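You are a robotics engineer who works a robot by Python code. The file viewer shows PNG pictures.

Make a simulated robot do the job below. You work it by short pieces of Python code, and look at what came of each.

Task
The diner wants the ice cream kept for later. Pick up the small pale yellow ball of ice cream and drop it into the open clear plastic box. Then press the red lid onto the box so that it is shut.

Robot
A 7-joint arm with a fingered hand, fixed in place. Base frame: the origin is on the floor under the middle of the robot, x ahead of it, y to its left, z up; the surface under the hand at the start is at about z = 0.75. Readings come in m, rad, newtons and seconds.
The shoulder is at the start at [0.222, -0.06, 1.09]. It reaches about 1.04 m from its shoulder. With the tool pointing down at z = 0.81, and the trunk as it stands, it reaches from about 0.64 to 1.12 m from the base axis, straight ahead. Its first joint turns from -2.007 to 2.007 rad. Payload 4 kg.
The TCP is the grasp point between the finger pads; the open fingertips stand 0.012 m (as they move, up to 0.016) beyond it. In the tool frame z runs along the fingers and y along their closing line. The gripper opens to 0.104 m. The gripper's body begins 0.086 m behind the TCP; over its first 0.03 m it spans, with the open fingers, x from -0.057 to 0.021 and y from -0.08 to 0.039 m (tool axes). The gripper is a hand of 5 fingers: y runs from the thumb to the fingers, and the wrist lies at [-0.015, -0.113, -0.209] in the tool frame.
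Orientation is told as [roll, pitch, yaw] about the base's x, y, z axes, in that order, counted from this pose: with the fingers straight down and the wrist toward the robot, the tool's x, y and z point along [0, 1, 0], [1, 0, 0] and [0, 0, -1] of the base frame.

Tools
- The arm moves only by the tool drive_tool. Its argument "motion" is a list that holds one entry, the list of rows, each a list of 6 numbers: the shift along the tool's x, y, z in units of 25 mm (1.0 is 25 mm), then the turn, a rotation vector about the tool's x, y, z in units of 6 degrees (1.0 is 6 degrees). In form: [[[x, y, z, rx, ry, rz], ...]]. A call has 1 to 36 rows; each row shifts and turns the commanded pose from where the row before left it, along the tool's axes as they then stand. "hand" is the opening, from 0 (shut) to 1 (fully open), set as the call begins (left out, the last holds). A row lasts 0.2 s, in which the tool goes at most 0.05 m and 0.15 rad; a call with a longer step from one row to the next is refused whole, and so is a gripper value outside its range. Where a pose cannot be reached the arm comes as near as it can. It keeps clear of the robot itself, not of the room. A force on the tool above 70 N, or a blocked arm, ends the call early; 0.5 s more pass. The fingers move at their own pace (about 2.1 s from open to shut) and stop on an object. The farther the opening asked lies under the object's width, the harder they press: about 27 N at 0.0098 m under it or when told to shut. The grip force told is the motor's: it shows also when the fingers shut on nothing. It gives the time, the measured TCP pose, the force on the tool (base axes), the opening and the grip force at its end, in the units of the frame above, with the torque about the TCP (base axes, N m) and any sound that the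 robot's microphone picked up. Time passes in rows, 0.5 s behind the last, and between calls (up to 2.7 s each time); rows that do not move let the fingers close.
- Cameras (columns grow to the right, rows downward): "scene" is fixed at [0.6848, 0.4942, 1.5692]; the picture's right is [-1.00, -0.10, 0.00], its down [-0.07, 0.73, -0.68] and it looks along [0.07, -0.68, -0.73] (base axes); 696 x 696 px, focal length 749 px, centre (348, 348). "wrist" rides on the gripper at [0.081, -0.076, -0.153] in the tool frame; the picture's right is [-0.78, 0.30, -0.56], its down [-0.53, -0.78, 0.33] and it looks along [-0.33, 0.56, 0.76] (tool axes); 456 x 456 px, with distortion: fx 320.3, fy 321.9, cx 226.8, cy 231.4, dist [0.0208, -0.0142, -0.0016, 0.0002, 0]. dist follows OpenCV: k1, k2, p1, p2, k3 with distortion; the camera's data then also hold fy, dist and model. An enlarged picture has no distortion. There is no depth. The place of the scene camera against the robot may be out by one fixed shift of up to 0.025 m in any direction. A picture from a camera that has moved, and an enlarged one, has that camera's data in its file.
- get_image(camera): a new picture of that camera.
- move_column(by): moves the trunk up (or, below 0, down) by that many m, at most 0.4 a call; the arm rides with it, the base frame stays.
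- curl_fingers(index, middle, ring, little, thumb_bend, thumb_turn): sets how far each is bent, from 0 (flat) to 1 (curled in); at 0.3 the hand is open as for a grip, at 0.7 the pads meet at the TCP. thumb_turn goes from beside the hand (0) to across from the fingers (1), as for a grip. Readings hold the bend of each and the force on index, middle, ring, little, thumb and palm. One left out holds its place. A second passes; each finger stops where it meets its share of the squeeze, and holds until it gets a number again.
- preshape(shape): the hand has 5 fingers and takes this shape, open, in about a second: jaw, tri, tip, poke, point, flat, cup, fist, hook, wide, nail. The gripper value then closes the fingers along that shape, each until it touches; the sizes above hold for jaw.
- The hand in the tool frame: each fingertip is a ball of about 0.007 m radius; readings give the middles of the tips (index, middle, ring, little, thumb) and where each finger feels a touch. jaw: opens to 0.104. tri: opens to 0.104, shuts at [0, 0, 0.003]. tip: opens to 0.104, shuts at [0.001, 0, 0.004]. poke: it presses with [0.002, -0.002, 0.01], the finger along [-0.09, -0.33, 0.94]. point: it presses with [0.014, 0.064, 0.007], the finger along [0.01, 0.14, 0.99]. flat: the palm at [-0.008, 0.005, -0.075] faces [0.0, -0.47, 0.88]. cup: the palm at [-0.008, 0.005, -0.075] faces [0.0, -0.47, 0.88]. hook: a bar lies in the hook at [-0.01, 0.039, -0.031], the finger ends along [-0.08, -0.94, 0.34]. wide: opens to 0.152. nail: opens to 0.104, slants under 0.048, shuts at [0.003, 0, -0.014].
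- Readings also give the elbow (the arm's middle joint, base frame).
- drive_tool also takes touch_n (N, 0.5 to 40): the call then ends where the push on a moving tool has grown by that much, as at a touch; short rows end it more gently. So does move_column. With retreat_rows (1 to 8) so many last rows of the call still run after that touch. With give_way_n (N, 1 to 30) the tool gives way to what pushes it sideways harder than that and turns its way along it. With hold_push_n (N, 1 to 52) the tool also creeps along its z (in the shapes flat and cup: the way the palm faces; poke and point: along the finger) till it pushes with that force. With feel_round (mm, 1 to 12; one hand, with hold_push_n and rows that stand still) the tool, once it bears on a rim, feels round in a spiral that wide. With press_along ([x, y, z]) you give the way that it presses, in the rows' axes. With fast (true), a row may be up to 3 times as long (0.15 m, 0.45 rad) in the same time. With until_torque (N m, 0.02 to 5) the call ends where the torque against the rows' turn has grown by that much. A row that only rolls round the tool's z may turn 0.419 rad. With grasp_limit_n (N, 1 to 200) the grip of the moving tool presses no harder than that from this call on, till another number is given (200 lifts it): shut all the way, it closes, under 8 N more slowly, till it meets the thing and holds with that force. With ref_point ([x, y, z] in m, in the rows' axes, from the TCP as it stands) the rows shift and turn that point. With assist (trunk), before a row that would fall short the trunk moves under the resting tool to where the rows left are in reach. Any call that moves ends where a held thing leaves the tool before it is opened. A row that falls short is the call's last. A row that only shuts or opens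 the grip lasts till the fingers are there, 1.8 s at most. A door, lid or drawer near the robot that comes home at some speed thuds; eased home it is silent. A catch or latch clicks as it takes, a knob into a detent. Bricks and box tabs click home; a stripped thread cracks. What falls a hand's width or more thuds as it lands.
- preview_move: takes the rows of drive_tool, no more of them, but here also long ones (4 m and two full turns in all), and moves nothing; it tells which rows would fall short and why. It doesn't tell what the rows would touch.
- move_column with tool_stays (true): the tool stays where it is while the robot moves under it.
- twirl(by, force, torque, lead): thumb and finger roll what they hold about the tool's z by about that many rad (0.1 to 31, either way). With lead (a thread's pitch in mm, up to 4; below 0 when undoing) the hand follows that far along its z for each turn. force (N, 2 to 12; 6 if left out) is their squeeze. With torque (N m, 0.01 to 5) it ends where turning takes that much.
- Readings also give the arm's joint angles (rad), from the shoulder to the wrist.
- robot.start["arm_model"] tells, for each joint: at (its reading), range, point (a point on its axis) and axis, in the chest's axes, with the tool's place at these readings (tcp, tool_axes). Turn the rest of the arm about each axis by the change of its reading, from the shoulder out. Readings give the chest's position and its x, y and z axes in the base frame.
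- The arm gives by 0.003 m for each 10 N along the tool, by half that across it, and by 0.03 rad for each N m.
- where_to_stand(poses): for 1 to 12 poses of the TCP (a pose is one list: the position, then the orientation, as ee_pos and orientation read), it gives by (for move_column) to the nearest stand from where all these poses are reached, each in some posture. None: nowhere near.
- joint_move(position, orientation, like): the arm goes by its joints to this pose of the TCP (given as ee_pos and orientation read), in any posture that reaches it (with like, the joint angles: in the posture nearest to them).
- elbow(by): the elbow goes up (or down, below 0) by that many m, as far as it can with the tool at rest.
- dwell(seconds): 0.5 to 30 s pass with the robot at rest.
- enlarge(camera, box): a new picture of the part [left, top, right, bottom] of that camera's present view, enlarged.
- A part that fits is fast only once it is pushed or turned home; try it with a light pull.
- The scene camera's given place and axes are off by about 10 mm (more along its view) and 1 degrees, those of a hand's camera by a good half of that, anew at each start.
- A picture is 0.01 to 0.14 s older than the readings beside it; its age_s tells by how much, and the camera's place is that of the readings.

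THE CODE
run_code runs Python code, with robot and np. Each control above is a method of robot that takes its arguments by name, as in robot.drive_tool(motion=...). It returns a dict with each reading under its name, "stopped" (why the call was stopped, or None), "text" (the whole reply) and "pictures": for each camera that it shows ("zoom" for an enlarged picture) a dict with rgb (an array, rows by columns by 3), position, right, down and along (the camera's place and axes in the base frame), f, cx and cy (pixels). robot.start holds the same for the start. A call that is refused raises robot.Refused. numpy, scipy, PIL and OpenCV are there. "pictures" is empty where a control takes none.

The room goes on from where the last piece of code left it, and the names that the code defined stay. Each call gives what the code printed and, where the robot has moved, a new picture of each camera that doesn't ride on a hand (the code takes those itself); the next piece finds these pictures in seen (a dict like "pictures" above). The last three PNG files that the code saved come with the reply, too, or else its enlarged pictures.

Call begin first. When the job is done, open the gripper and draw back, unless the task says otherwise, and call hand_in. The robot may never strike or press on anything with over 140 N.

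Request:
begin()

```text
The code runs in /workdir/runs/start0.
t: 0.0
ee_pos: [0.6793, -0.2857, 1.0436]
orientation: [0.0, 0.0, 0.001]
contact_force: [0.1, 0.4, -0.4]
moment: [0.02, -0.02, 0.04]
width: 0.1037
finger_force: 0.1
shape: jaw
bend: [0.3, 0.3, 0.3, 0.3, 0.3, 0.97]
finger forces: [0.1, 0.1, 0.0, 0.0, 0.0, 0.0]
fingertips: [[0.0065, 0.0584, 0.0022], [-0.0108, 0.0592, 0.0042], [-0.0276, 0.0589, 0.0001], [-0.0424, 0.0573, -0.019], [0.0001, -0.0587, 0.0014]]
joint angles: [0.511, 0.215, -0.11, 2.157, -2.066, -0.431, 1.604]
elbow: [0.3342, -0.1272, 1.4943]
trunk travel left (down, up): [-0.625, 0.285]
chest position: [0.222, 0.0001, 1.0889]
chest axes: [[1.0, 0.0, -0.0008], [0.0, 1.0, 0.0006], [0.0008, -0.0006, 1.0]]
at 0 s; pictures: scene
```

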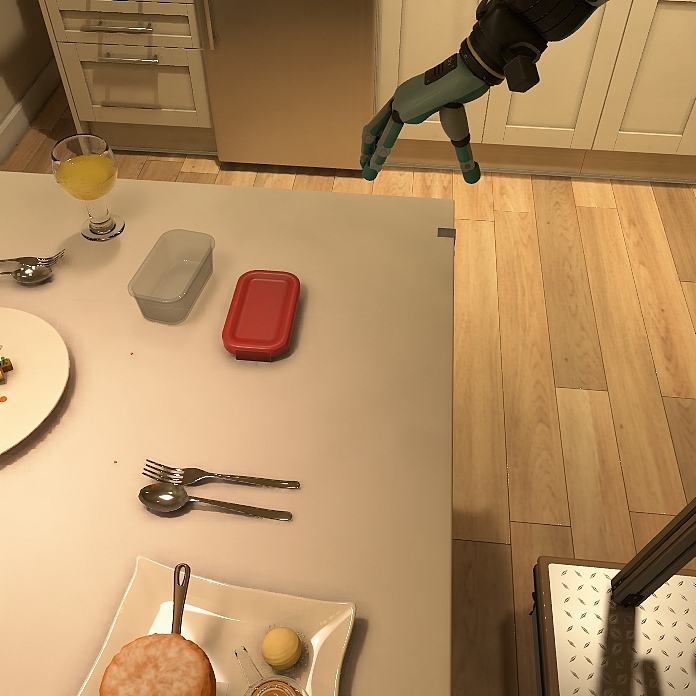

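```python
from PIL import Image
import json
print({k:(v if k not in ('pictures','text') else '..') for k,v in robot.start.items()})
for k,v in robot.start['pictures'].items():
    print(k,{a:b for a,b in v.items() if a!='rgb'})
def sv(p,name):
    Image.fromarray(p['rgb']).save(name)
z=robot.enlarge(camera='scene',box=[110,200,330,420]); sv(z['pictures']['zoom'],'a.png')
print(z['text'])
z=robot.enlarge(camera='scene',box=[170,516,350,696]); sv(z['pictures']['zoom'],'b.png')
w=robot.get_image(camera='wrist'); print(w['text']); sv(w['pictures']['wrist'],'c.png')
print({a:b for a,b in w['pictures']['wrist'].items() if a!='rgb'})
```

```text
{'stopped': None, 'text': '..', 't': 0.0, 'ee_pos': [0.6793, -0.2857, 1.0436], 'orientation': [0.0, 0.0, 0.001], 'contact_force': [0.1, 0.4, -0.4], 'moment': [0.02, -0.02, 0.04], 'width': 0.1037, 'finger_force': 0.1, 'shape': 'jaw', 'bend': [0.3, 0.3, 0.3, 0.3, 0.3, 0.97], 'finger forces': [0.1, 0.1, 0.0, 0.0, 0.0, 0.0], 'fingertips': [[0.0065, 0.0584, 0.0022], [-0.0108, 0.0592, 0.0042], [-0.0276, 0.0589, 0.0001], [-0.0424, 0.0573, -0.019], [0.0001, -0.0587, 0.0014]], 'joint angles': [0.511, 0.215, -0.11, 2.157, -2.066, -0.431, 1.604], 'elbow': [0.3342, -0.1272, 1.4943], 'trunk travel left (down, up)': [-0.625, 0.285], 'chest position': [0.222, 0.0001, 1.0889], 'chest axes': [[1.0, 0.0, -0.0008], [0.0, 1.0, 0.0006], [0.0008, -0.0006, 1.0]], 'pictures': '..', 'arm_model': {'at': [0.51103, 0.2145, -0.11065, 2.15758, -2.06647, -0.43145, 1.60361], 'range': [[-1.95477, 1.95477], [-0.31416, 2.70526], [-2.56563, 2.56563], [0.03491, 2.56563], [-2.86234, 2.86234], [-2.00713, 2.00713], [-3.00197, 3.00197]], 'point': [[-0.0008, -0.0595, -0.0994], [-0.0009, -0.0594, 0.0006], [0.0226, -0.0726, 0.1249], [0.1093, -0.1262, 0.4065], [0.2002, -0.1927, 0.3482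], [0.3429, -0.2997, 0.165], [0.3851, -0.2997, 0.1092]], 'axis': [[0.0008, -0.0006, -1.0], [0.489, 0.8723, -0.0001], [0.1849, -0.1036, 0.9773], [0.5802, 0.8141, -0.0235], [0.5582, -0.4185, -0.7165], [-0.7977, -0.0331, -0.6021], [0.6025, -0.0005, -0.7981]], 'slides': [False, False, False, False, False, False, False], 'tcp': [0.4565, -0.2848, -0.0441], 'tool_axes': [[0.0001, 1.0, -0.0006], [1.0, -0.0001, 0.0008], [0.0008, -0.0006, -1.0]]}}
scene {'position': array([0.6848, 0.4942, 1.5692]), 'right': array([-0.9954, -0.0956,  0.    ]), 'down': array([-0.07  ,  0.7289, -0.6811]), 'along': array([ 0.0651, -0.678 , -0.7322]), 'f': 748.6, 'cx': 348.0, 'cy': 348.0, 'age_s': 0.052}
wrist {'position': array([ 0.6042, -0.2054,  1.1967]), 'right': array([ 0.2951, -0.7778,  0.5548]), 'down': array([-0.7775, -0.533 , -0.3337]), 'along': array([ 0.5552, -0.3329, -0.7622]), 'f': 320.3, 'cx': 226.8, 'cy': 231.4, 'fy': 321.9, 'dist': array([ 0.0208, -0.0142, -0.0016,  0.0002,  0.    ]), 'model': 'radial', 'age_s': 0.034}
3.16 times; it has an f, cx and cy of its own
taken
{'position': array([ 0.6042, -0.2054,  1.1967]), 'right': array([ 0.2951, -0.7778,  0.5548]), 'down': array([-0.7775, -0.533 , -0.3337]), 'along': array([ 0.5552, -0.3329, -0.7622]), 'f': 320.3, 'cx': 226.8, 'cy': 231.4, 'fy': 321.9, 'dist': array([ 0.0208, -0.0142, -0.0016,  0.0002,  0.    ]), 'model': 'radial', 'age_s': 0.034}
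at 0 s; pictures: a.png, b.png, c.png
```

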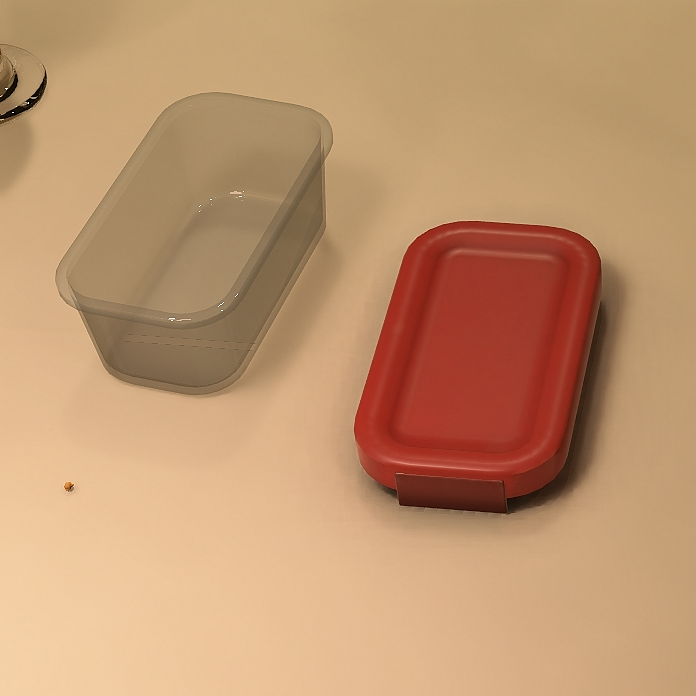

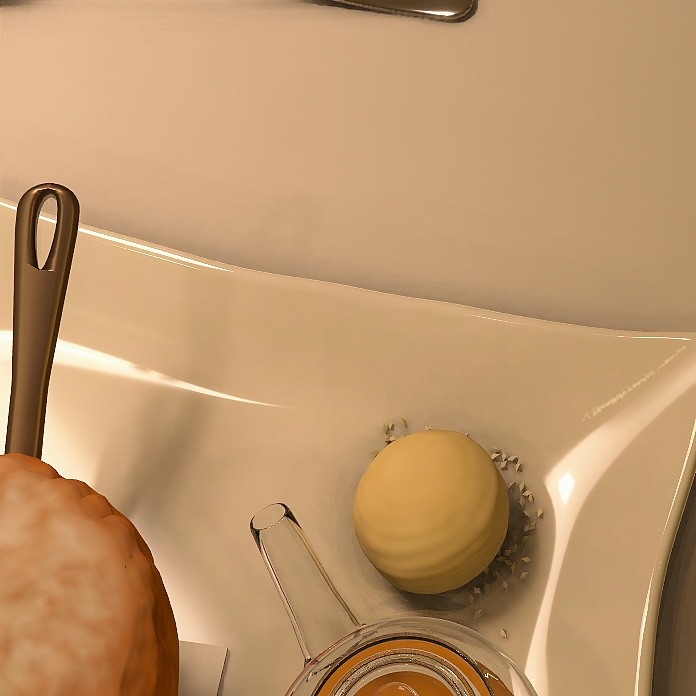

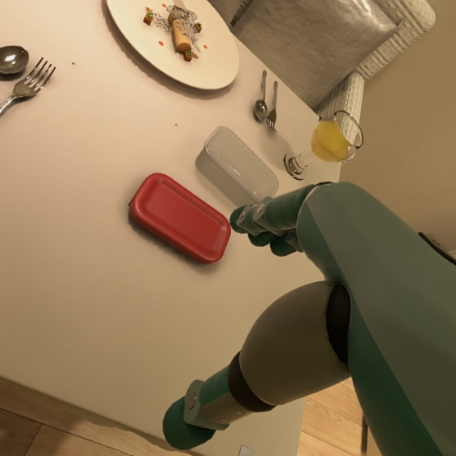

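```python
import cv2
from scipy.spatial.transform import Rotation as Rot
np.set_printoptions(precision=4,suppress=True)
R0=np.array([[0,1,0],[1,0,0],[0,0,-1.]]).T
def Rof(o): return Rot.from_euler('xyz',o).as_matrix()@R0
def Oof(R): return Rot.from_matrix(R@R0.T).as_euler('xyz')
def ray(p,u,v):
    if 'dist' in p and p.get('dist') is not None:
        K=np.array([[p['f'],0,p['cx']],[0,p.get('fy',p['f']),p['cy']],[0,0,1]])
        x,y=cv2.undistortPoints(np.array([[[u,v]]],float),K,np.array(p['dist']))[0,0]
    else:
        x=(u-p['cx'])/p['f']; y=(v-p['cy'])/p.get('fy',p['f'])
    d=np.array(p['along'])+x*np.array(p['right'])+y*np.array(p['down'])
    return np.array(p['position']),d/np.linalg.norm(d)
def onz(p,u,v,z):
    o,d=ray(p,u,v); return o+d*(z-o[2])/d[2]
def proj(p,X):
    X=np.atleast_2d(X)-np.array(p['position'])
    c=np.stack([X@p['right'],X@p['down'],X@p['along']],1)
    K=np.array([[p['f'],0,p['cx']],[0,p.get('fy',p['f']),p['cy']],[0,0,1]])
    d=np.array(p['dist']) if p.get('dist') is not None else np.zeros(5)
    return cv2.projectPoints(c,np.zeros(3),np.zeros(3),K,d)[0][:,0]
def tri(rs):
    A=np.zeros((3,3));b=np.zeros(3)
    for o,d in rs:
        M=np.eye(3)-np.outer(d,d);A+=M;b+=M@o
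    X=np.linalg.solve(A,b)
    return X,[float(np.linalg.norm((np.eye(3)-np.outer(d,d))@(X-o))) for o,d in rs]
S0=robot.start['pictures']['scene']; W0=w['pictures']['wrist']
for n,(u,v,zz) in dict(ball=(281.5,648,0.78),lid=(262,310,0.765),box=(171,265,0.80),glass=(103,228,.75),jug=(278,700,.79),crumb=(131.5,353.5,.75),corner=(454,199,.75),edge=(452,690,.75)).items():
    print(n,onz(S0,u,v,zz))
print(tri([ray(S0,131.5,353.5),ray(W0,176,124.5)]))
print(tri([ray(S0,115.5,462),ray(W0,73.5,63.5)]))
print(onz(W0,180,216,.765),onz(W0,243,162,.80))
z=robot.enlarge(camera='wrist',box=[110,110,290,290]); sv(z['pictures']['zoom'],'a.png'); Z0=z['pictures']['zoom']
z=robot.enlarge(camera='scene',box=[205,255,321,371]); sv(z['pictures']['zoom'],'b.png'); ZL0=z['pictures']['zoom']
z=robot.enlarge(camera='scene',box=[115,215,231,331]); sv(z['pictures']['zoom'],'c.png'); ZB0=z['pictures']['zoom']
```

```text
ball [0.7833 0.1979 0.78  ]
lid [ 0.8958 -0.3174  0.765 ]
box [ 1.0458 -0.3682  0.8   ]
glass [ 1.2135 -0.5098  0.75  ]
jug [0.7775 0.2526 0.79  ]
crumb [ 1.0765 -0.2225  0.75  ]
corner [ 0.5998 -0.6545  0.75  ]
edge [0.6022 0.2129 0.75  ]
(array([ 1.0781, -0.2272,  0.742 ]), [0.002368217942585369, 0.0023682179425854578])
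(array([ 1.0445, -0.0384,  0.7388]), [0.001558796998085771, 0.0015587969980855678])
[ 0.8908 -0.3066  0.765 ] [ 1.0458 -0.3596  0.8   ]
at 0 s; pictures: a.png, b.png, c.png
```

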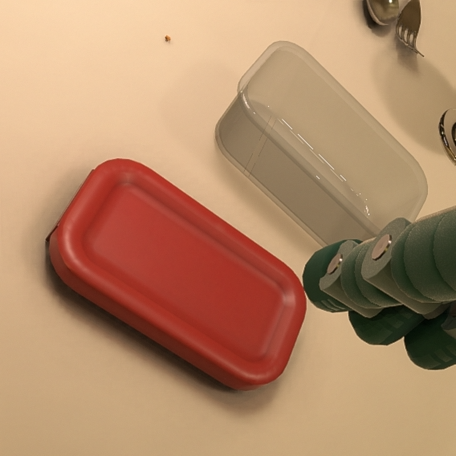

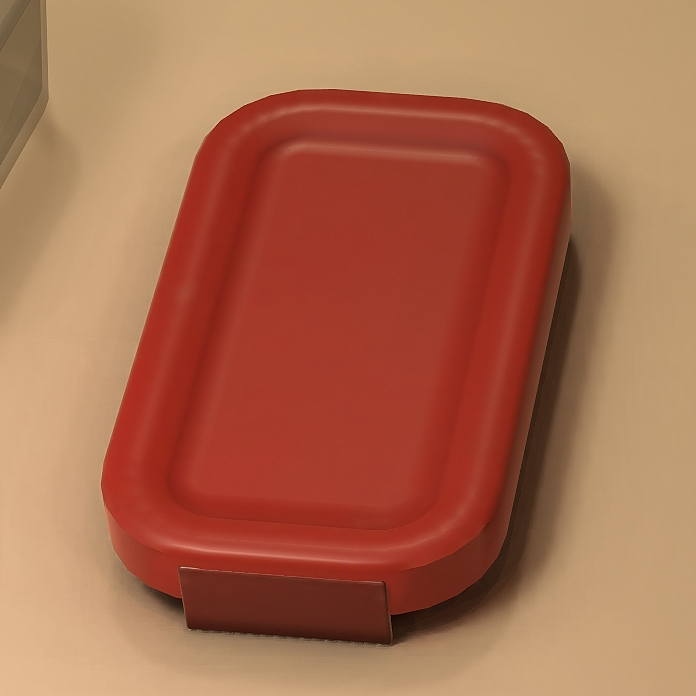

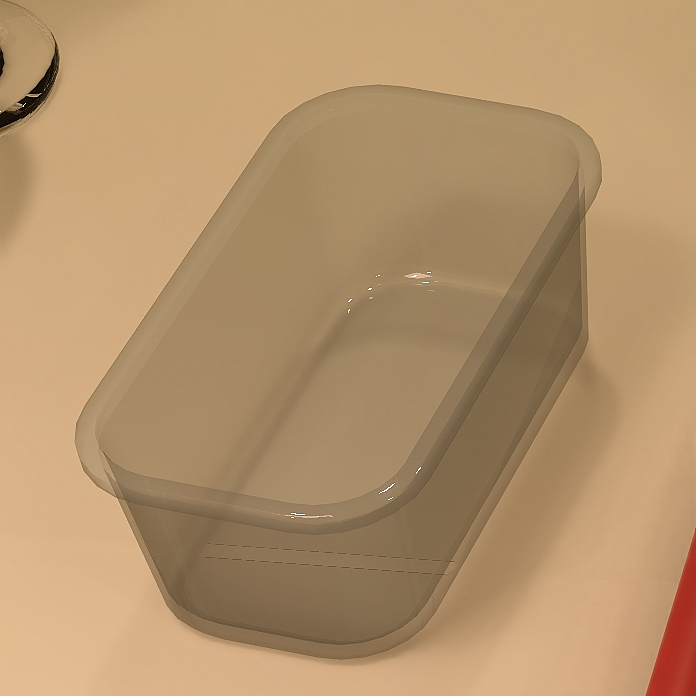

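```python
last=dict(robot.start)
def show(r,keys=('t','stopped','ee_pos','orientation','contact_force','moment','width','finger_force','finger forces')):
    print({k:r.get(k) for k in keys})
    ex=[l for l in r['text'].split('\n') if any(s in l.lower() for s in ('sound','click','thud','short','touch','heard'))]
    if ex: print(ex)
def upd(r):
    global last
    if 'ee_pos' in r: last=r
    return r
def cur(): return np.array(last['ee_pos']),Rof(last['orientation'])
def rows_to(p1,R1,p0=None,Rs=None,step=0.03,astep=0.1,nmin=1):
    if p0 is None: p0,Rs=cur()
    p1=np.array(p1,float)
    rv=Rot.from_matrix(Rs.T@R1).as_rotvec()
    n=int(max(nmin,np.ceil(np.linalg.norm(p1-p0)/step),np.ceil(np.linalg.norm(rv)/astep)))
    rows=[];R=Rs.copy()
    for i in range(n):
        d=R.T@((p1-p0)/n)
        rows.append(list(d/0.025)+list(np.degrees(rv/n)/6))
        R=R@Rot.from_rotvec(rv/n).as_matrix()
    return [[float(x) for x in r] for r in rows]
def go(p,o=None,step=0.03,astep=0.1,settle=1,quiet=False,**kw):
    R1=cur()[1] if o is None else (Rof(o) if np.ndim(o)==1 else o)
    rows=rows_to(p,R1,step=step,astep=astep)+[[0.]*6]*settle
    while rows:
        r=upd(robot.drive_tool(motion=[rows[:36]],**kw)); rows=rows[36:]
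        if r['stopped']: break
    if not quiet: show(r)
    return r
def prev(p,o):
    R1=Rof(o) if np.ndim(o)==1 else o
    r=robot.preview_move(motion=[rows_to(p,R1,step=0.05,astep=.15)]); print(r['text'])
def wpic(name=None):
    p=robot.get_image(camera='wrist')['pictures']['wrist']; p['ee']=cur()
    if name: Image.fromarray(p['rgb']).resize((912,912),Image.LANCZOS).save(name)
    return p
def zoom(cam,box,name=None):
    p=robot.enlarge(camera=cam,box=[int(b) for b in box])['pictures']['zoom']; p['ee']=cur()
    if name: sv(p,name)
    return p
print(robot.where_to_stand(poses=[[1.046,-0.365,0.80,0,0,0],[1.046,-0.365,0.9,0,0,0],[0.89,-0.31,0.755,0,0,0],[0.783,0.198,0.775,0,0,0]])['text'])
prev([0.70,0.15,1.04],[0,0,0.5])
```

```text
by: None
every row is in reach
fingertips at the last pose, as now bent (base frame): [[0.748, 0.183, 1.038], [0.757, 0.169, 1.037], [0.765, 0.154, 1.041], [0.771, 0.14, 1.06], [0.648, 0.122, 1.039]]
at 0 s; pictures: scene
```

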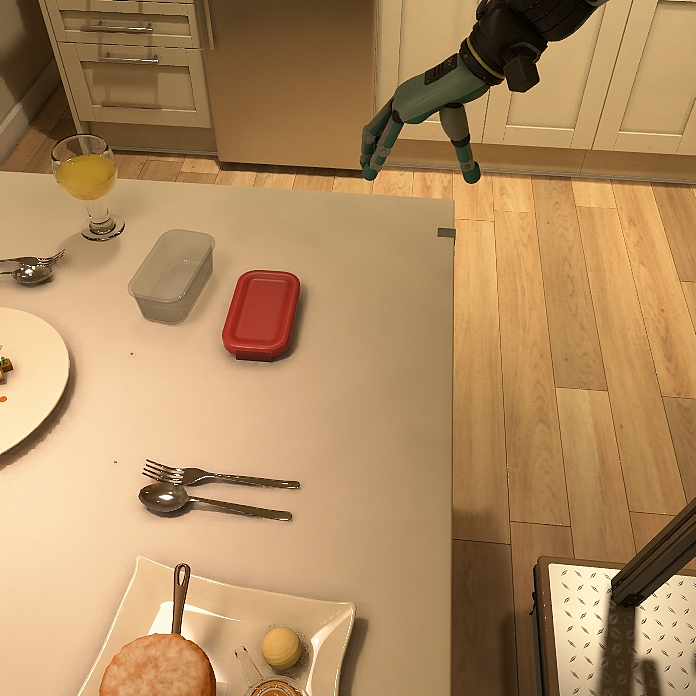

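```python
for P in [[1.046,-0.365,0.80,0,0,0],[1.046,-0.365,0.9,0,0,0],[0.89,-0.31,0.755,0,0,0],[0.783,0.198,0.775,0,0,0],[1.046,-0.365,0.80,0,0,-0.15],[1.046,-0.365,0.85,0,0,-0.15]]:
    print(P,robot.where_to_stand(poses=[P])['text'])
    prev(P[:3],P[3:])
```

```text
[1.046, -0.365, 0.8, 0, 0, 0] by: -0.2
every row is in reach
fingertips at the last pose, as now bent (base frame): [[1.103, -0.359, 0.798], [1.104, -0.376, 0.797], [1.104, -0.393, 0.801], [1.102, -0.408, 0.82], [0.986, -0.365, 0.799]]
[1.046, -0.365, 0.9, 0, 0, 0] by: None
every row is in reach
fingertips at the last pose, as now bent (base frame): [[1.103, -0.359, 0.898], [1.104, -0.376, 0.897], [1.104, -0.393, 0.901], [1.102, -0.408, 0.92], [0.986, -0.365, 0.899]]
[0.89, -0.31, 0.755, 0, 0, 0] by: 0.0
every row is in reach
fingertips at the last pose, as now bent (base frame): [[0.947, -0.304, 0.753], [0.948, -0.321, 0.752], [0.948, -0.338, 0.756], [0.946, -0.353, 0.775], [0.83, -0.31, 0.754]]
[0.783, 0.198, 0.775, 0, 0, 0] by: 0.0
every row is in reach
fingertips at the last pose, as now bent (base frame): [[0.841, 0.204, 0.773], [0.842, 0.187, 0.772], [0.842, 0.17, 0.776], [0.84, 0.155, 0.795], [0.724, 0.198, 0.774]]
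[1.046, -0.365, 0.8, 0, 0, -0.15] by: -0.2
every row is in reach
fingertips at the last pose, as now bent (base frame): [[1.104, -0.368, 0.798], [1.102, -0.385, 0.797], [1.1, -0.402, 0.801], [1.095, -0.416, 0.82], [0.987, -0.356, 0.799]]
[1.046, -0.365, 0.85, 0, 0, -0.15] by: -0.1
every row is in reach
fingertips at the last pose, as now bent (base frame): [[1.104, -0.368, 0.848], [1.102, -0.385, 0.847], [1.1, -0.402, 0.851], [1.095, -0.416, 0.87], [0.987, -0.356, 0.849]]
at 0 s; pictures: scene
```

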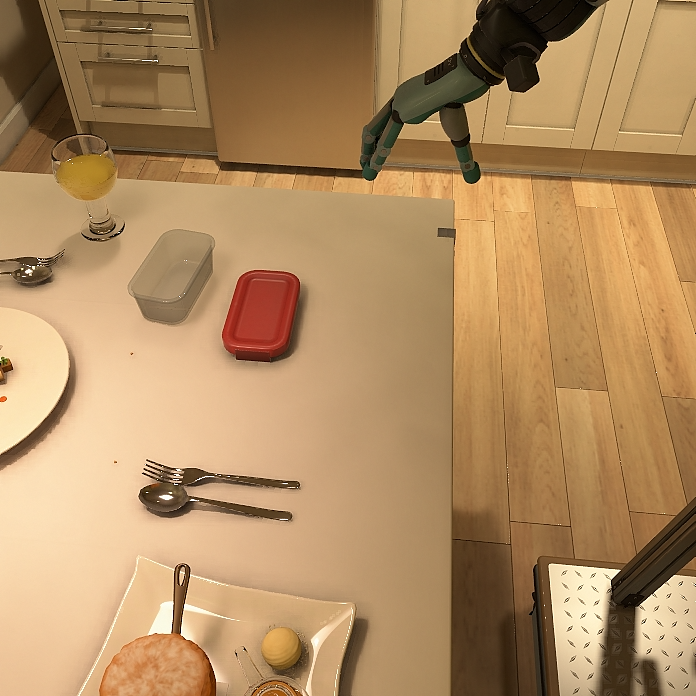

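```python
V={}
V['w0']=W0; W0['ee']=cur()
go([0.85,-0.36,0.92],[0,0,0],settle=3); V['w1']=wpic('a.png')
go([0.97,-0.42,0.92],[0,0,0],settle=3); V['w2']=wpic('b.png')
go([0.92,-0.40,0.92],[0,0,0.6],settle=3); V['w3']=wpic('c.png')
print(last['joint angles'],last['chest position'],last['elbow'])
```

```text
{'t': 3.2, 'stopped': None, 'ee_pos': [0.8492, -0.3602, 0.9205], 'orientation': [0.002, 0.001, 0.001], 'contact_force': [-0.2, 0.0, -0.3], 'moment': [-0.04, 0.02, -0.01], 'width': 0.1037, 'finger_force': 0.1, 'finger forces': [0.0, 0.1, 0.0, 0.0, 0.1, 0.0]}
{'t': 5.0, 'stopped': None, 'ee_pos': [0.9701, -0.4201, 0.9187], 'orientation': [0.002, 0.006, 0.001], 'contact_force': [-0.4, 0.4, -0.5], 'moment': [0.04, 0.02, 0.0], 'width': 0.104, 'finger_force': 0.0, 'finger forces': [0.1, 0.0, 0.1, 0.2, 0.0, 0.1]}
{'t': 6.8, 'stopped': None, 'ee_pos': [0.9204, -0.4004, 0.9221], 'orientation': [-0.002, -0.003, 0.598], 'contact_force': [0.3, 0.4, -0.1], 'moment': [0.0, -0.02, -0.02], 'width': 0.104, 'finger_force': 0.0, 'finger forces': [0.1, 0.0, 0.0, 0.0, 0.0, 0.1]}
[0.529, 1.045, -0.15, 1.005, -2.253, -1.019, 1.496] [0.2226, -0.0001, 1.0886] [0.5524, -0.2604, 1.2649]
at 7 s; pictures: scene, a.png, b.png, c.png
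```

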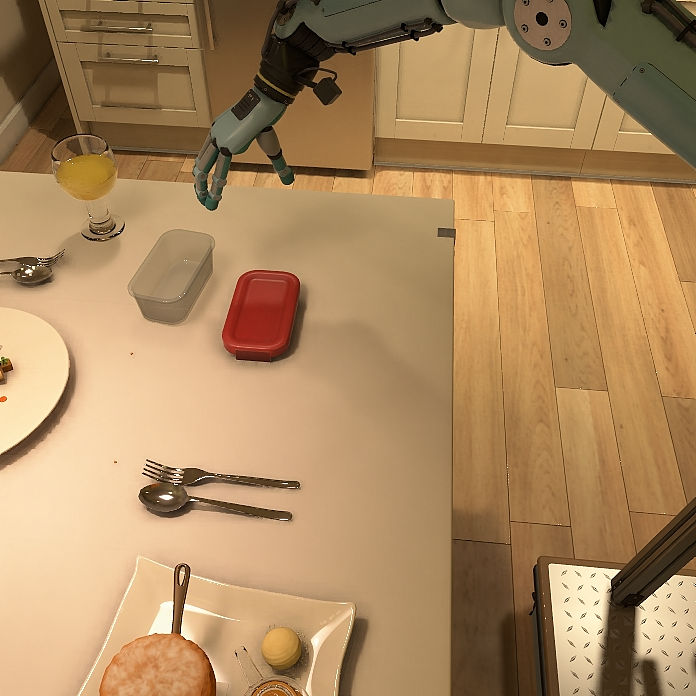

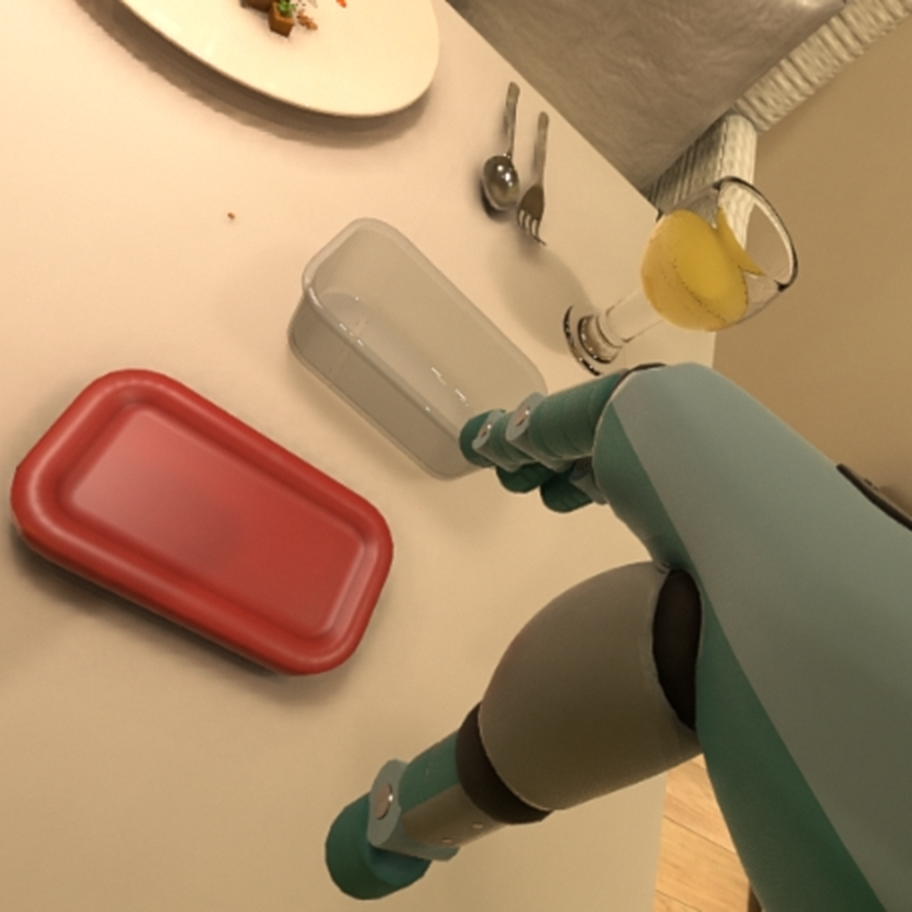

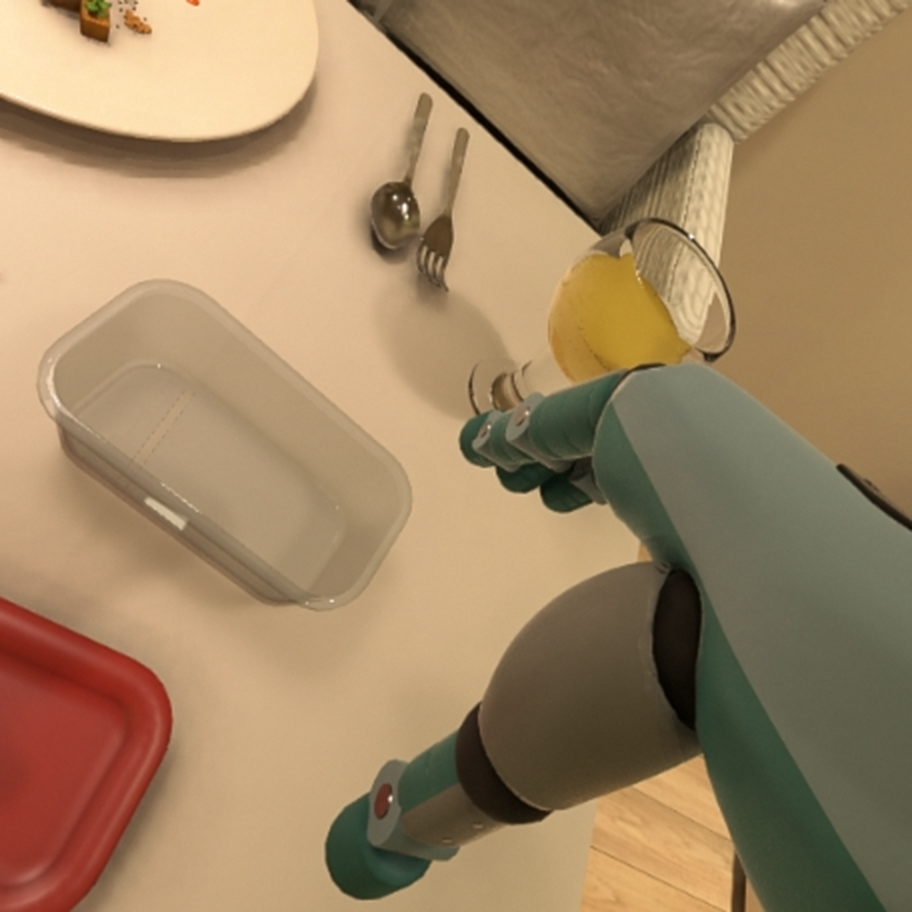

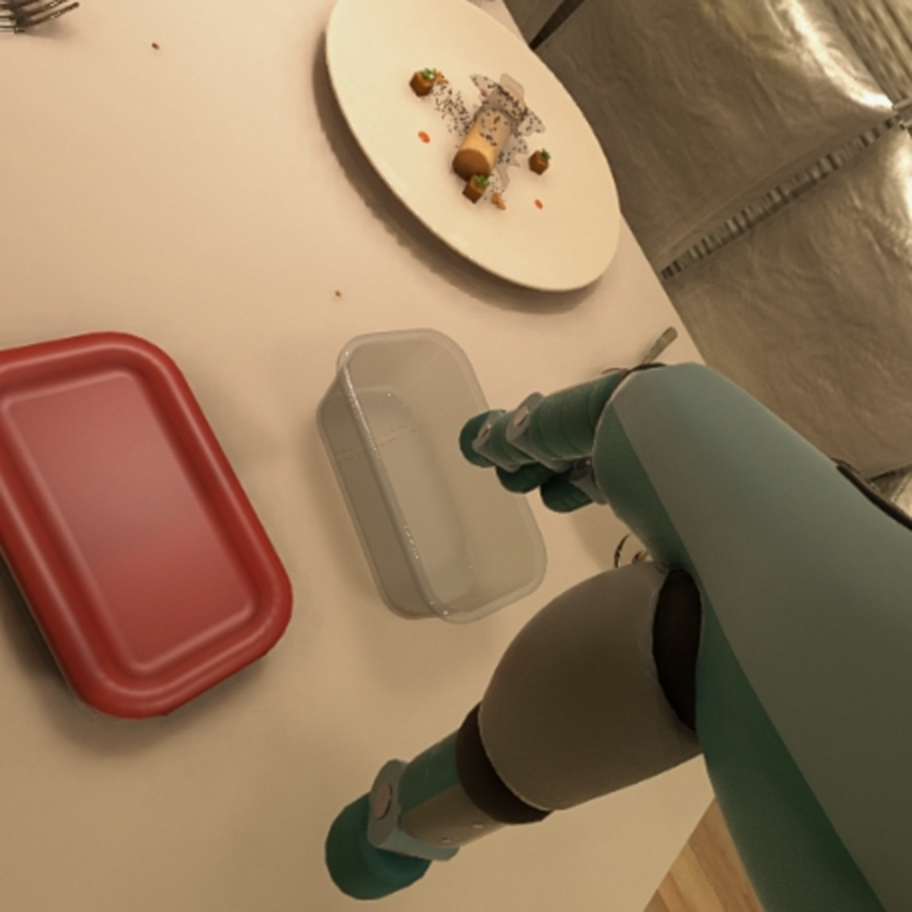

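```python
go([0.92,-0.47,0.90],[0,0,0.9],settle=3); V['w4']=wpic('a.png')
go([0.95,-0.30,0.92],[0,0,-0.3],settle=3); V['w5']=wpic('b.png')
go([0.98,-0.22,0.90],[0,0,-0.7],settle=3); V['w6']=wpic('c.png')
print(last['joint angles'],last['chest position'],last['elbow'])
```

```text
{'t': 8.2, 'stopped': None, 'ee_pos': [0.9196, -0.4597, 0.902], 'orientation': [-0.006, 0.0, 0.858], 'contact_force': [0.3, 0.9, -0.3], 'moment': [0.05, 0.04, -0.01], 'width': 0.104, 'finger_force': 0.0, 'finger forces': [0.1, 0.0, 0.0, 0.1, 0.0, 0.0]}
['out of reach, approached as far as the arm can: row 4 (row 4: the arm is stretched; short by 0.01 m and 0.035 rad)']
{'t': 11.3, 'stopped': None, 'ee_pos': [0.9483, -0.2991, 0.9188], 'orientation': [0.001, 0.002, -0.295], 'contact_force': [-0.1, -0.3, -0.2], 'moment': [0.01, 0.0, 0.01], 'width': 0.104, 'finger_force': 0.0, 'finger forces': [0.0, 0.0, 0.0, 0.0, 0.0, 0.0]}
{'t': 13.7, 'stopped': None, 'ee_pos': [0.9807, -0.2205, 0.902], 'orientation': [-0.004, 0.002, -0.699], 'contact_force': [-0.2, 0.2, -0.4], 'moment': [0.02, 0.02, 0.0], 'width': 0.104, 'finger_force': 0.0, 'finger forces': [0.1, 0.0, 0.1, 0.0, 0.1, 0.0]}
[-0.408, 1.196, -1.082, 1.375, -1.981, -0.564, 3.002] [0.2227, -0.0009, 1.0913] [0.6026, 0.0663, 1.2294]
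at 14 s; pictures: scene, a.png, b.png, c.png
```

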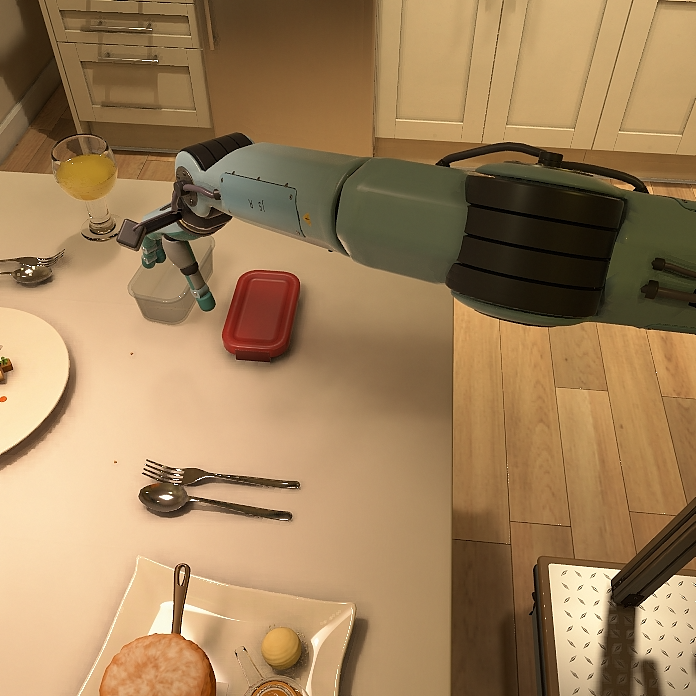

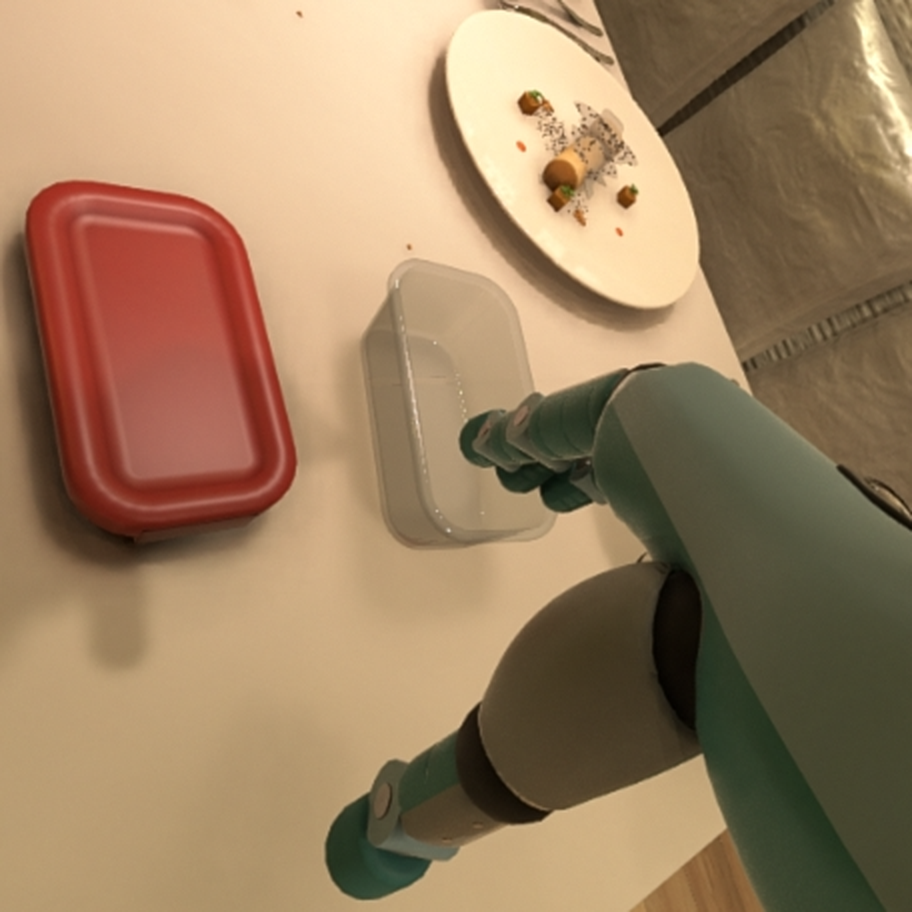

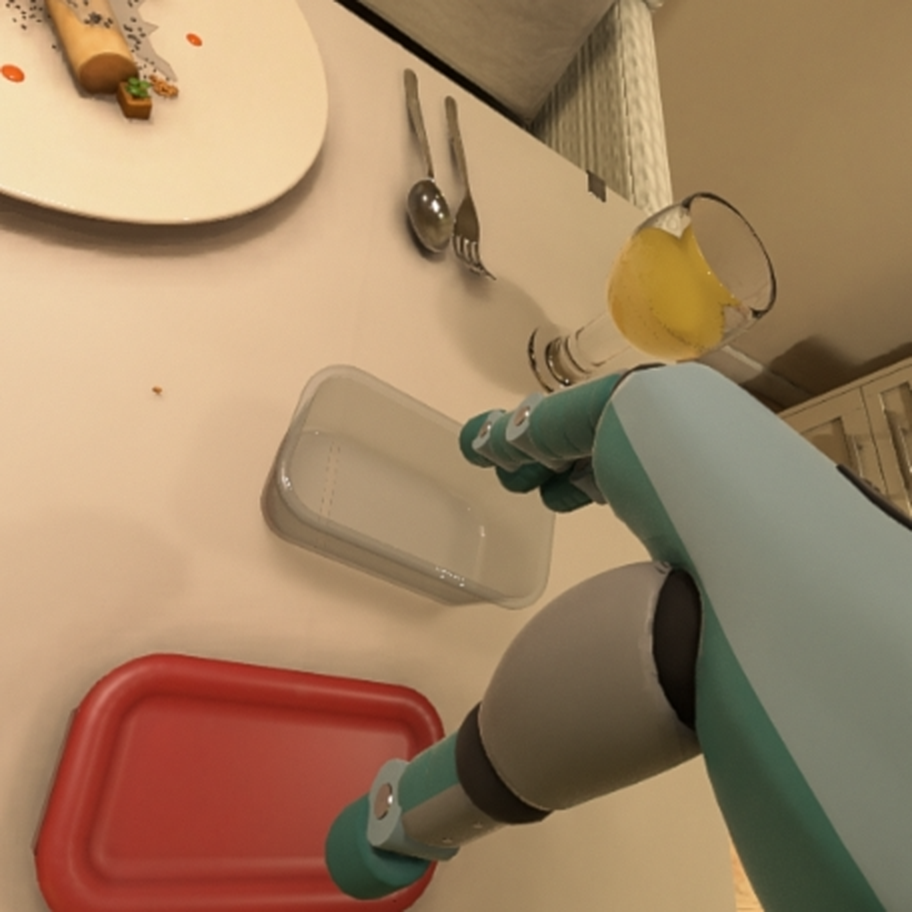

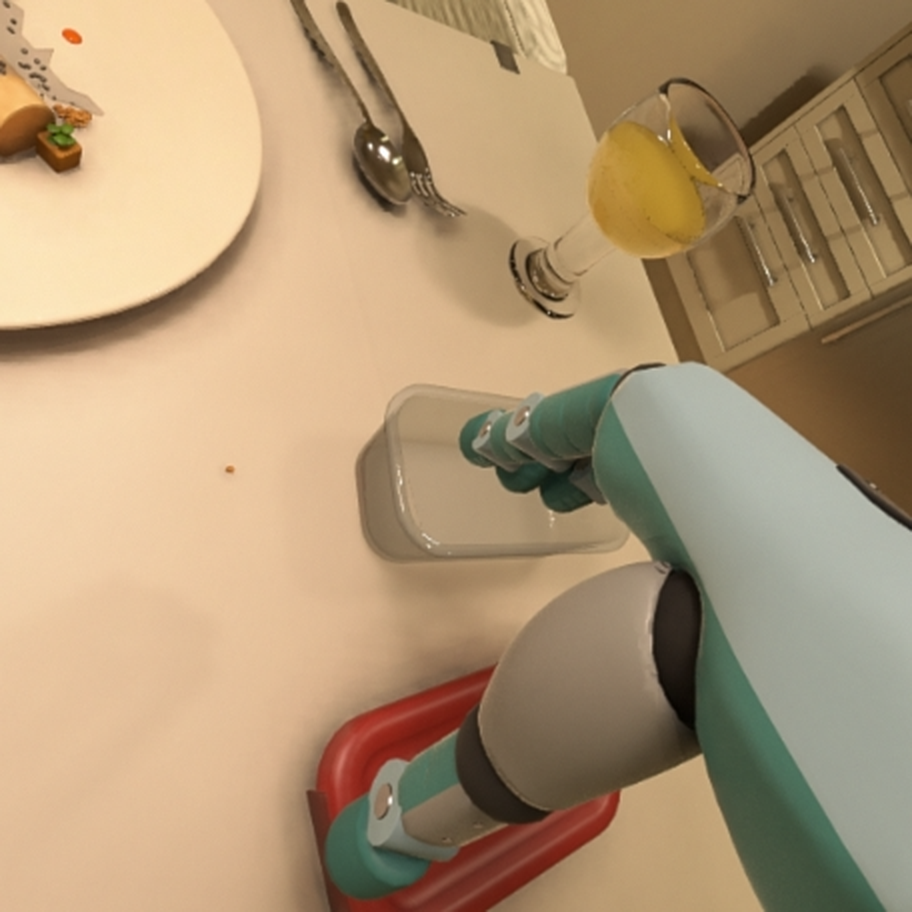

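```python
go([0.92,-0.20,0.92],[0,0,0.2],settle=3); V['w7']=wpic('a.png')
go([0.80,-0.05,1.0],[0,0,0.8],settle=3); V['w8']=wpic('b.png')
go([0.74,0.12,1.0],[0,0,0.8],settle=3); V['w9']=wpic('c.png')
print(last['joint angles'],last['chest position'],last['elbow'])
```

```text
{'t': 17.0, 'stopped': None, 'ee_pos': [0.9213, -0.2008, 0.9179], 'orientation': [0.005, 0.001, 0.197], 'contact_force': [-0.3, 0.0, -0.5], 'moment': [0.03, -0.04, 0.01], 'width': 0.104, 'finger_force': 0.0, 'finger forces': [0.0, 0.1, 0.1, 0.0, 0.0, 0.0]}
{'t': 19.3, 'stopped': None, 'ee_pos': [0.7992, -0.0501, 0.9983], 'orientation': [-0.007, -0.003, 0.805], 'contact_force': [0.5, 0.5, -0.3], 'moment': [0.0, -0.01, 0.0], 'width': 0.104, 'finger_force': 0.1, 'finger forces': [0.1, 0.1, 0.0, 0.0, 0.1, 0.1]}
{'t': 21.4, 'stopped': None, 'ee_pos': [0.7423, 0.1226, 1.0015], 'orientation': [0.0, 0.002, 0.799], 'contact_force': [-0.2, -0.3, 0.1], 'moment': [0.02, 0.01, 0.01], 'width': 0.104, 'finger_force': 0.1, 'finger forces': [0.1, 0.0, 0.0, 0.0, 0.0, 0.0]}
[-0.532, 0.382, -0.4, 2.082, -1.808, -0.504, 1.388] [0.2224, 0.0, 1.0889] [0.3985, 0.0221, 1.4722]
at 21 s; pictures: scene, a.png, b.png, c.png
```

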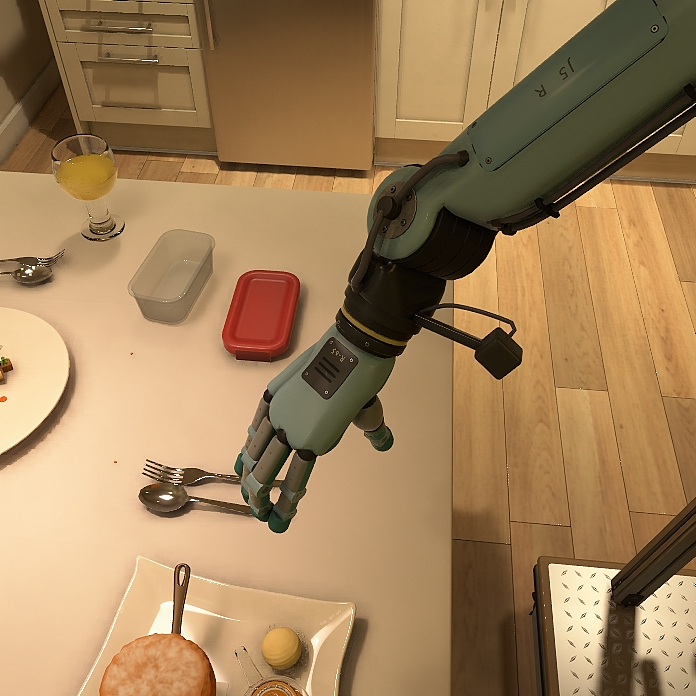

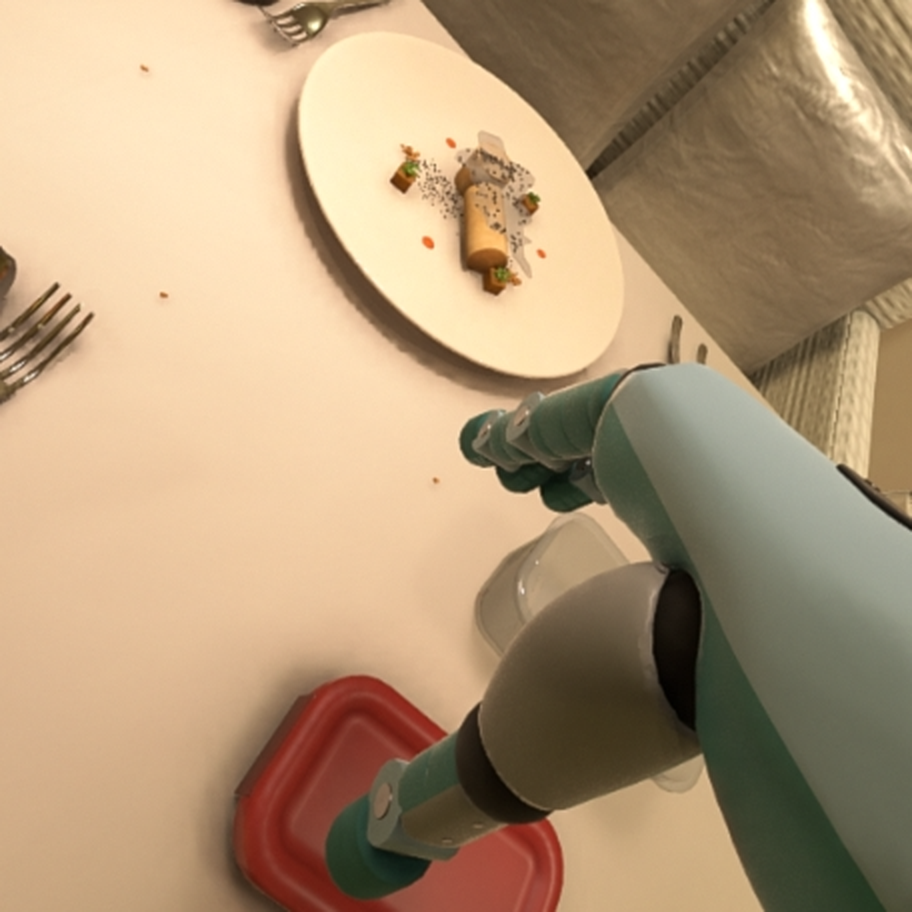

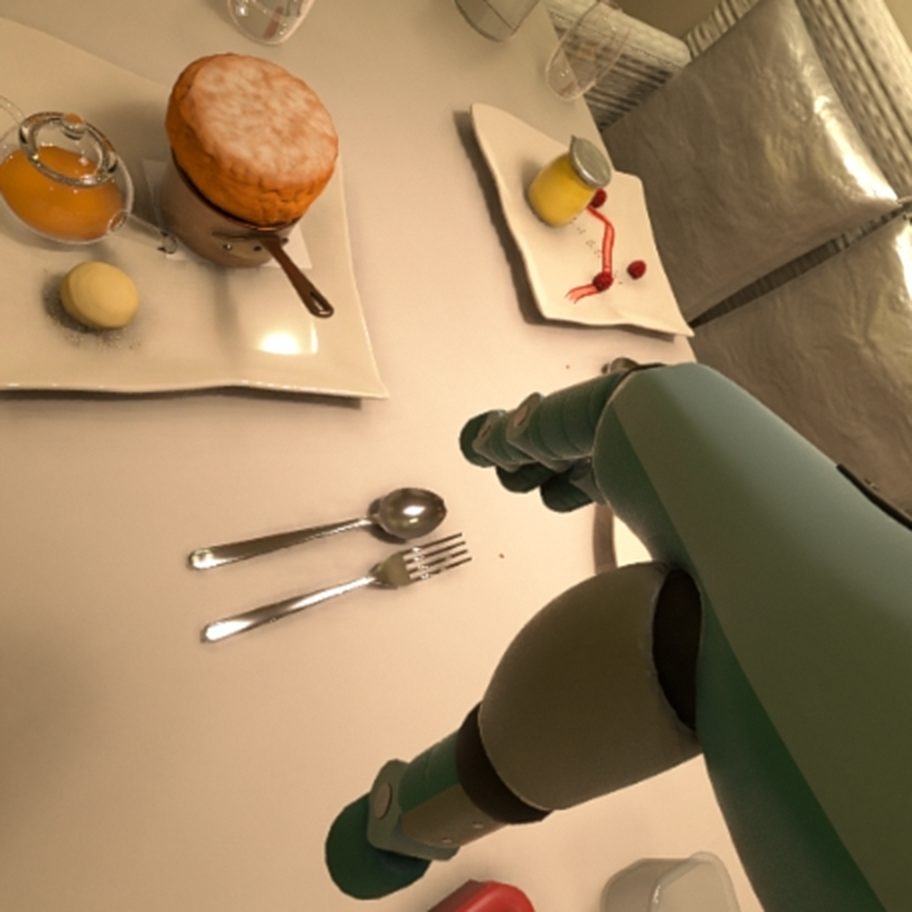

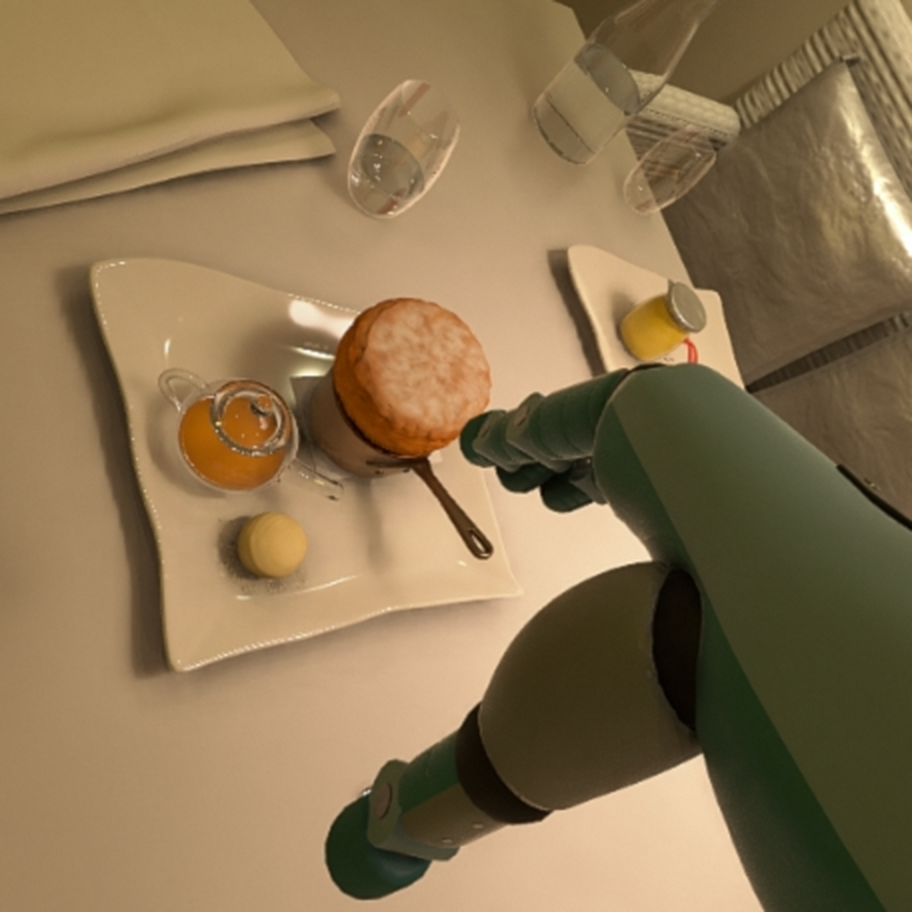

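```python
go([0.72,0.14,0.92],[0,0,0.2],settle=3); V['w10']=wpic('a.png')
go([0.78,0.20,0.93],[0,0,-0.15],settle=3); V['w11']=wpic('b.png')
print(last['joint angles'])
go([0.74,0.10,0.90],[0,0,1.2],settle=3); V['w12']=wpic('c.png')
print(last['joint angles'],last['chest position'],last['elbow'])
```

```text
{'t': 23.3, 'stopped': None, 'ee_pos': [0.7185, 0.1395, 0.92], 'orientation': [0.004, 0.001, 0.198], 'contact_force': [0.2, 0.0, -0.1], 'moment': [0.01, -0.02, 0.02], 'width': 0.104, 'finger_force': 0.1, 'finger forces': [0.0, 0.0, 0.0, 0.0, 0.0, 0.1]}
{'t': 25.6, 'stopped': None, 'ee_pos': [0.7804, 0.1991, 0.93], 'orientation': [0.0, 0.004, -0.152], 'contact_force': [0.3, 0.0, 0.2], 'moment': [-0.03, -0.01, 0.01], 'width': 0.104, 'finger_force': 0.0, 'finger forces': [0.0, 0.0, 0.1, 0.0, 0.0, 0.0]}
[-1.002, 0.665, -0.614, 1.948, -0.431, 0.136, 1.157]
{'t': 29.9, 'stopped': None, 'ee_pos': [0.7412, 0.0993, 0.899], 'orientation': [0.0, 0.002, 1.194], 'contact_force': [-0.3, -0.1, 0.1], 'moment': [-0.05, 0.02, -0.01], 'width': 0.104, 'finger_force': 0.1, 'finger forces': [0.0, 0.0, 0.0, 0.0, 0.1, 0.1]}
[-0.23, 0.606, -0.162, 2.028, -1.784, -0.667, 0.873] [0.2227, -0.0005, 1.0891] [0.4906, -0.0054, 1.4174]
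at 30 s; pictures: scene, a.png, b.png, c.png
```

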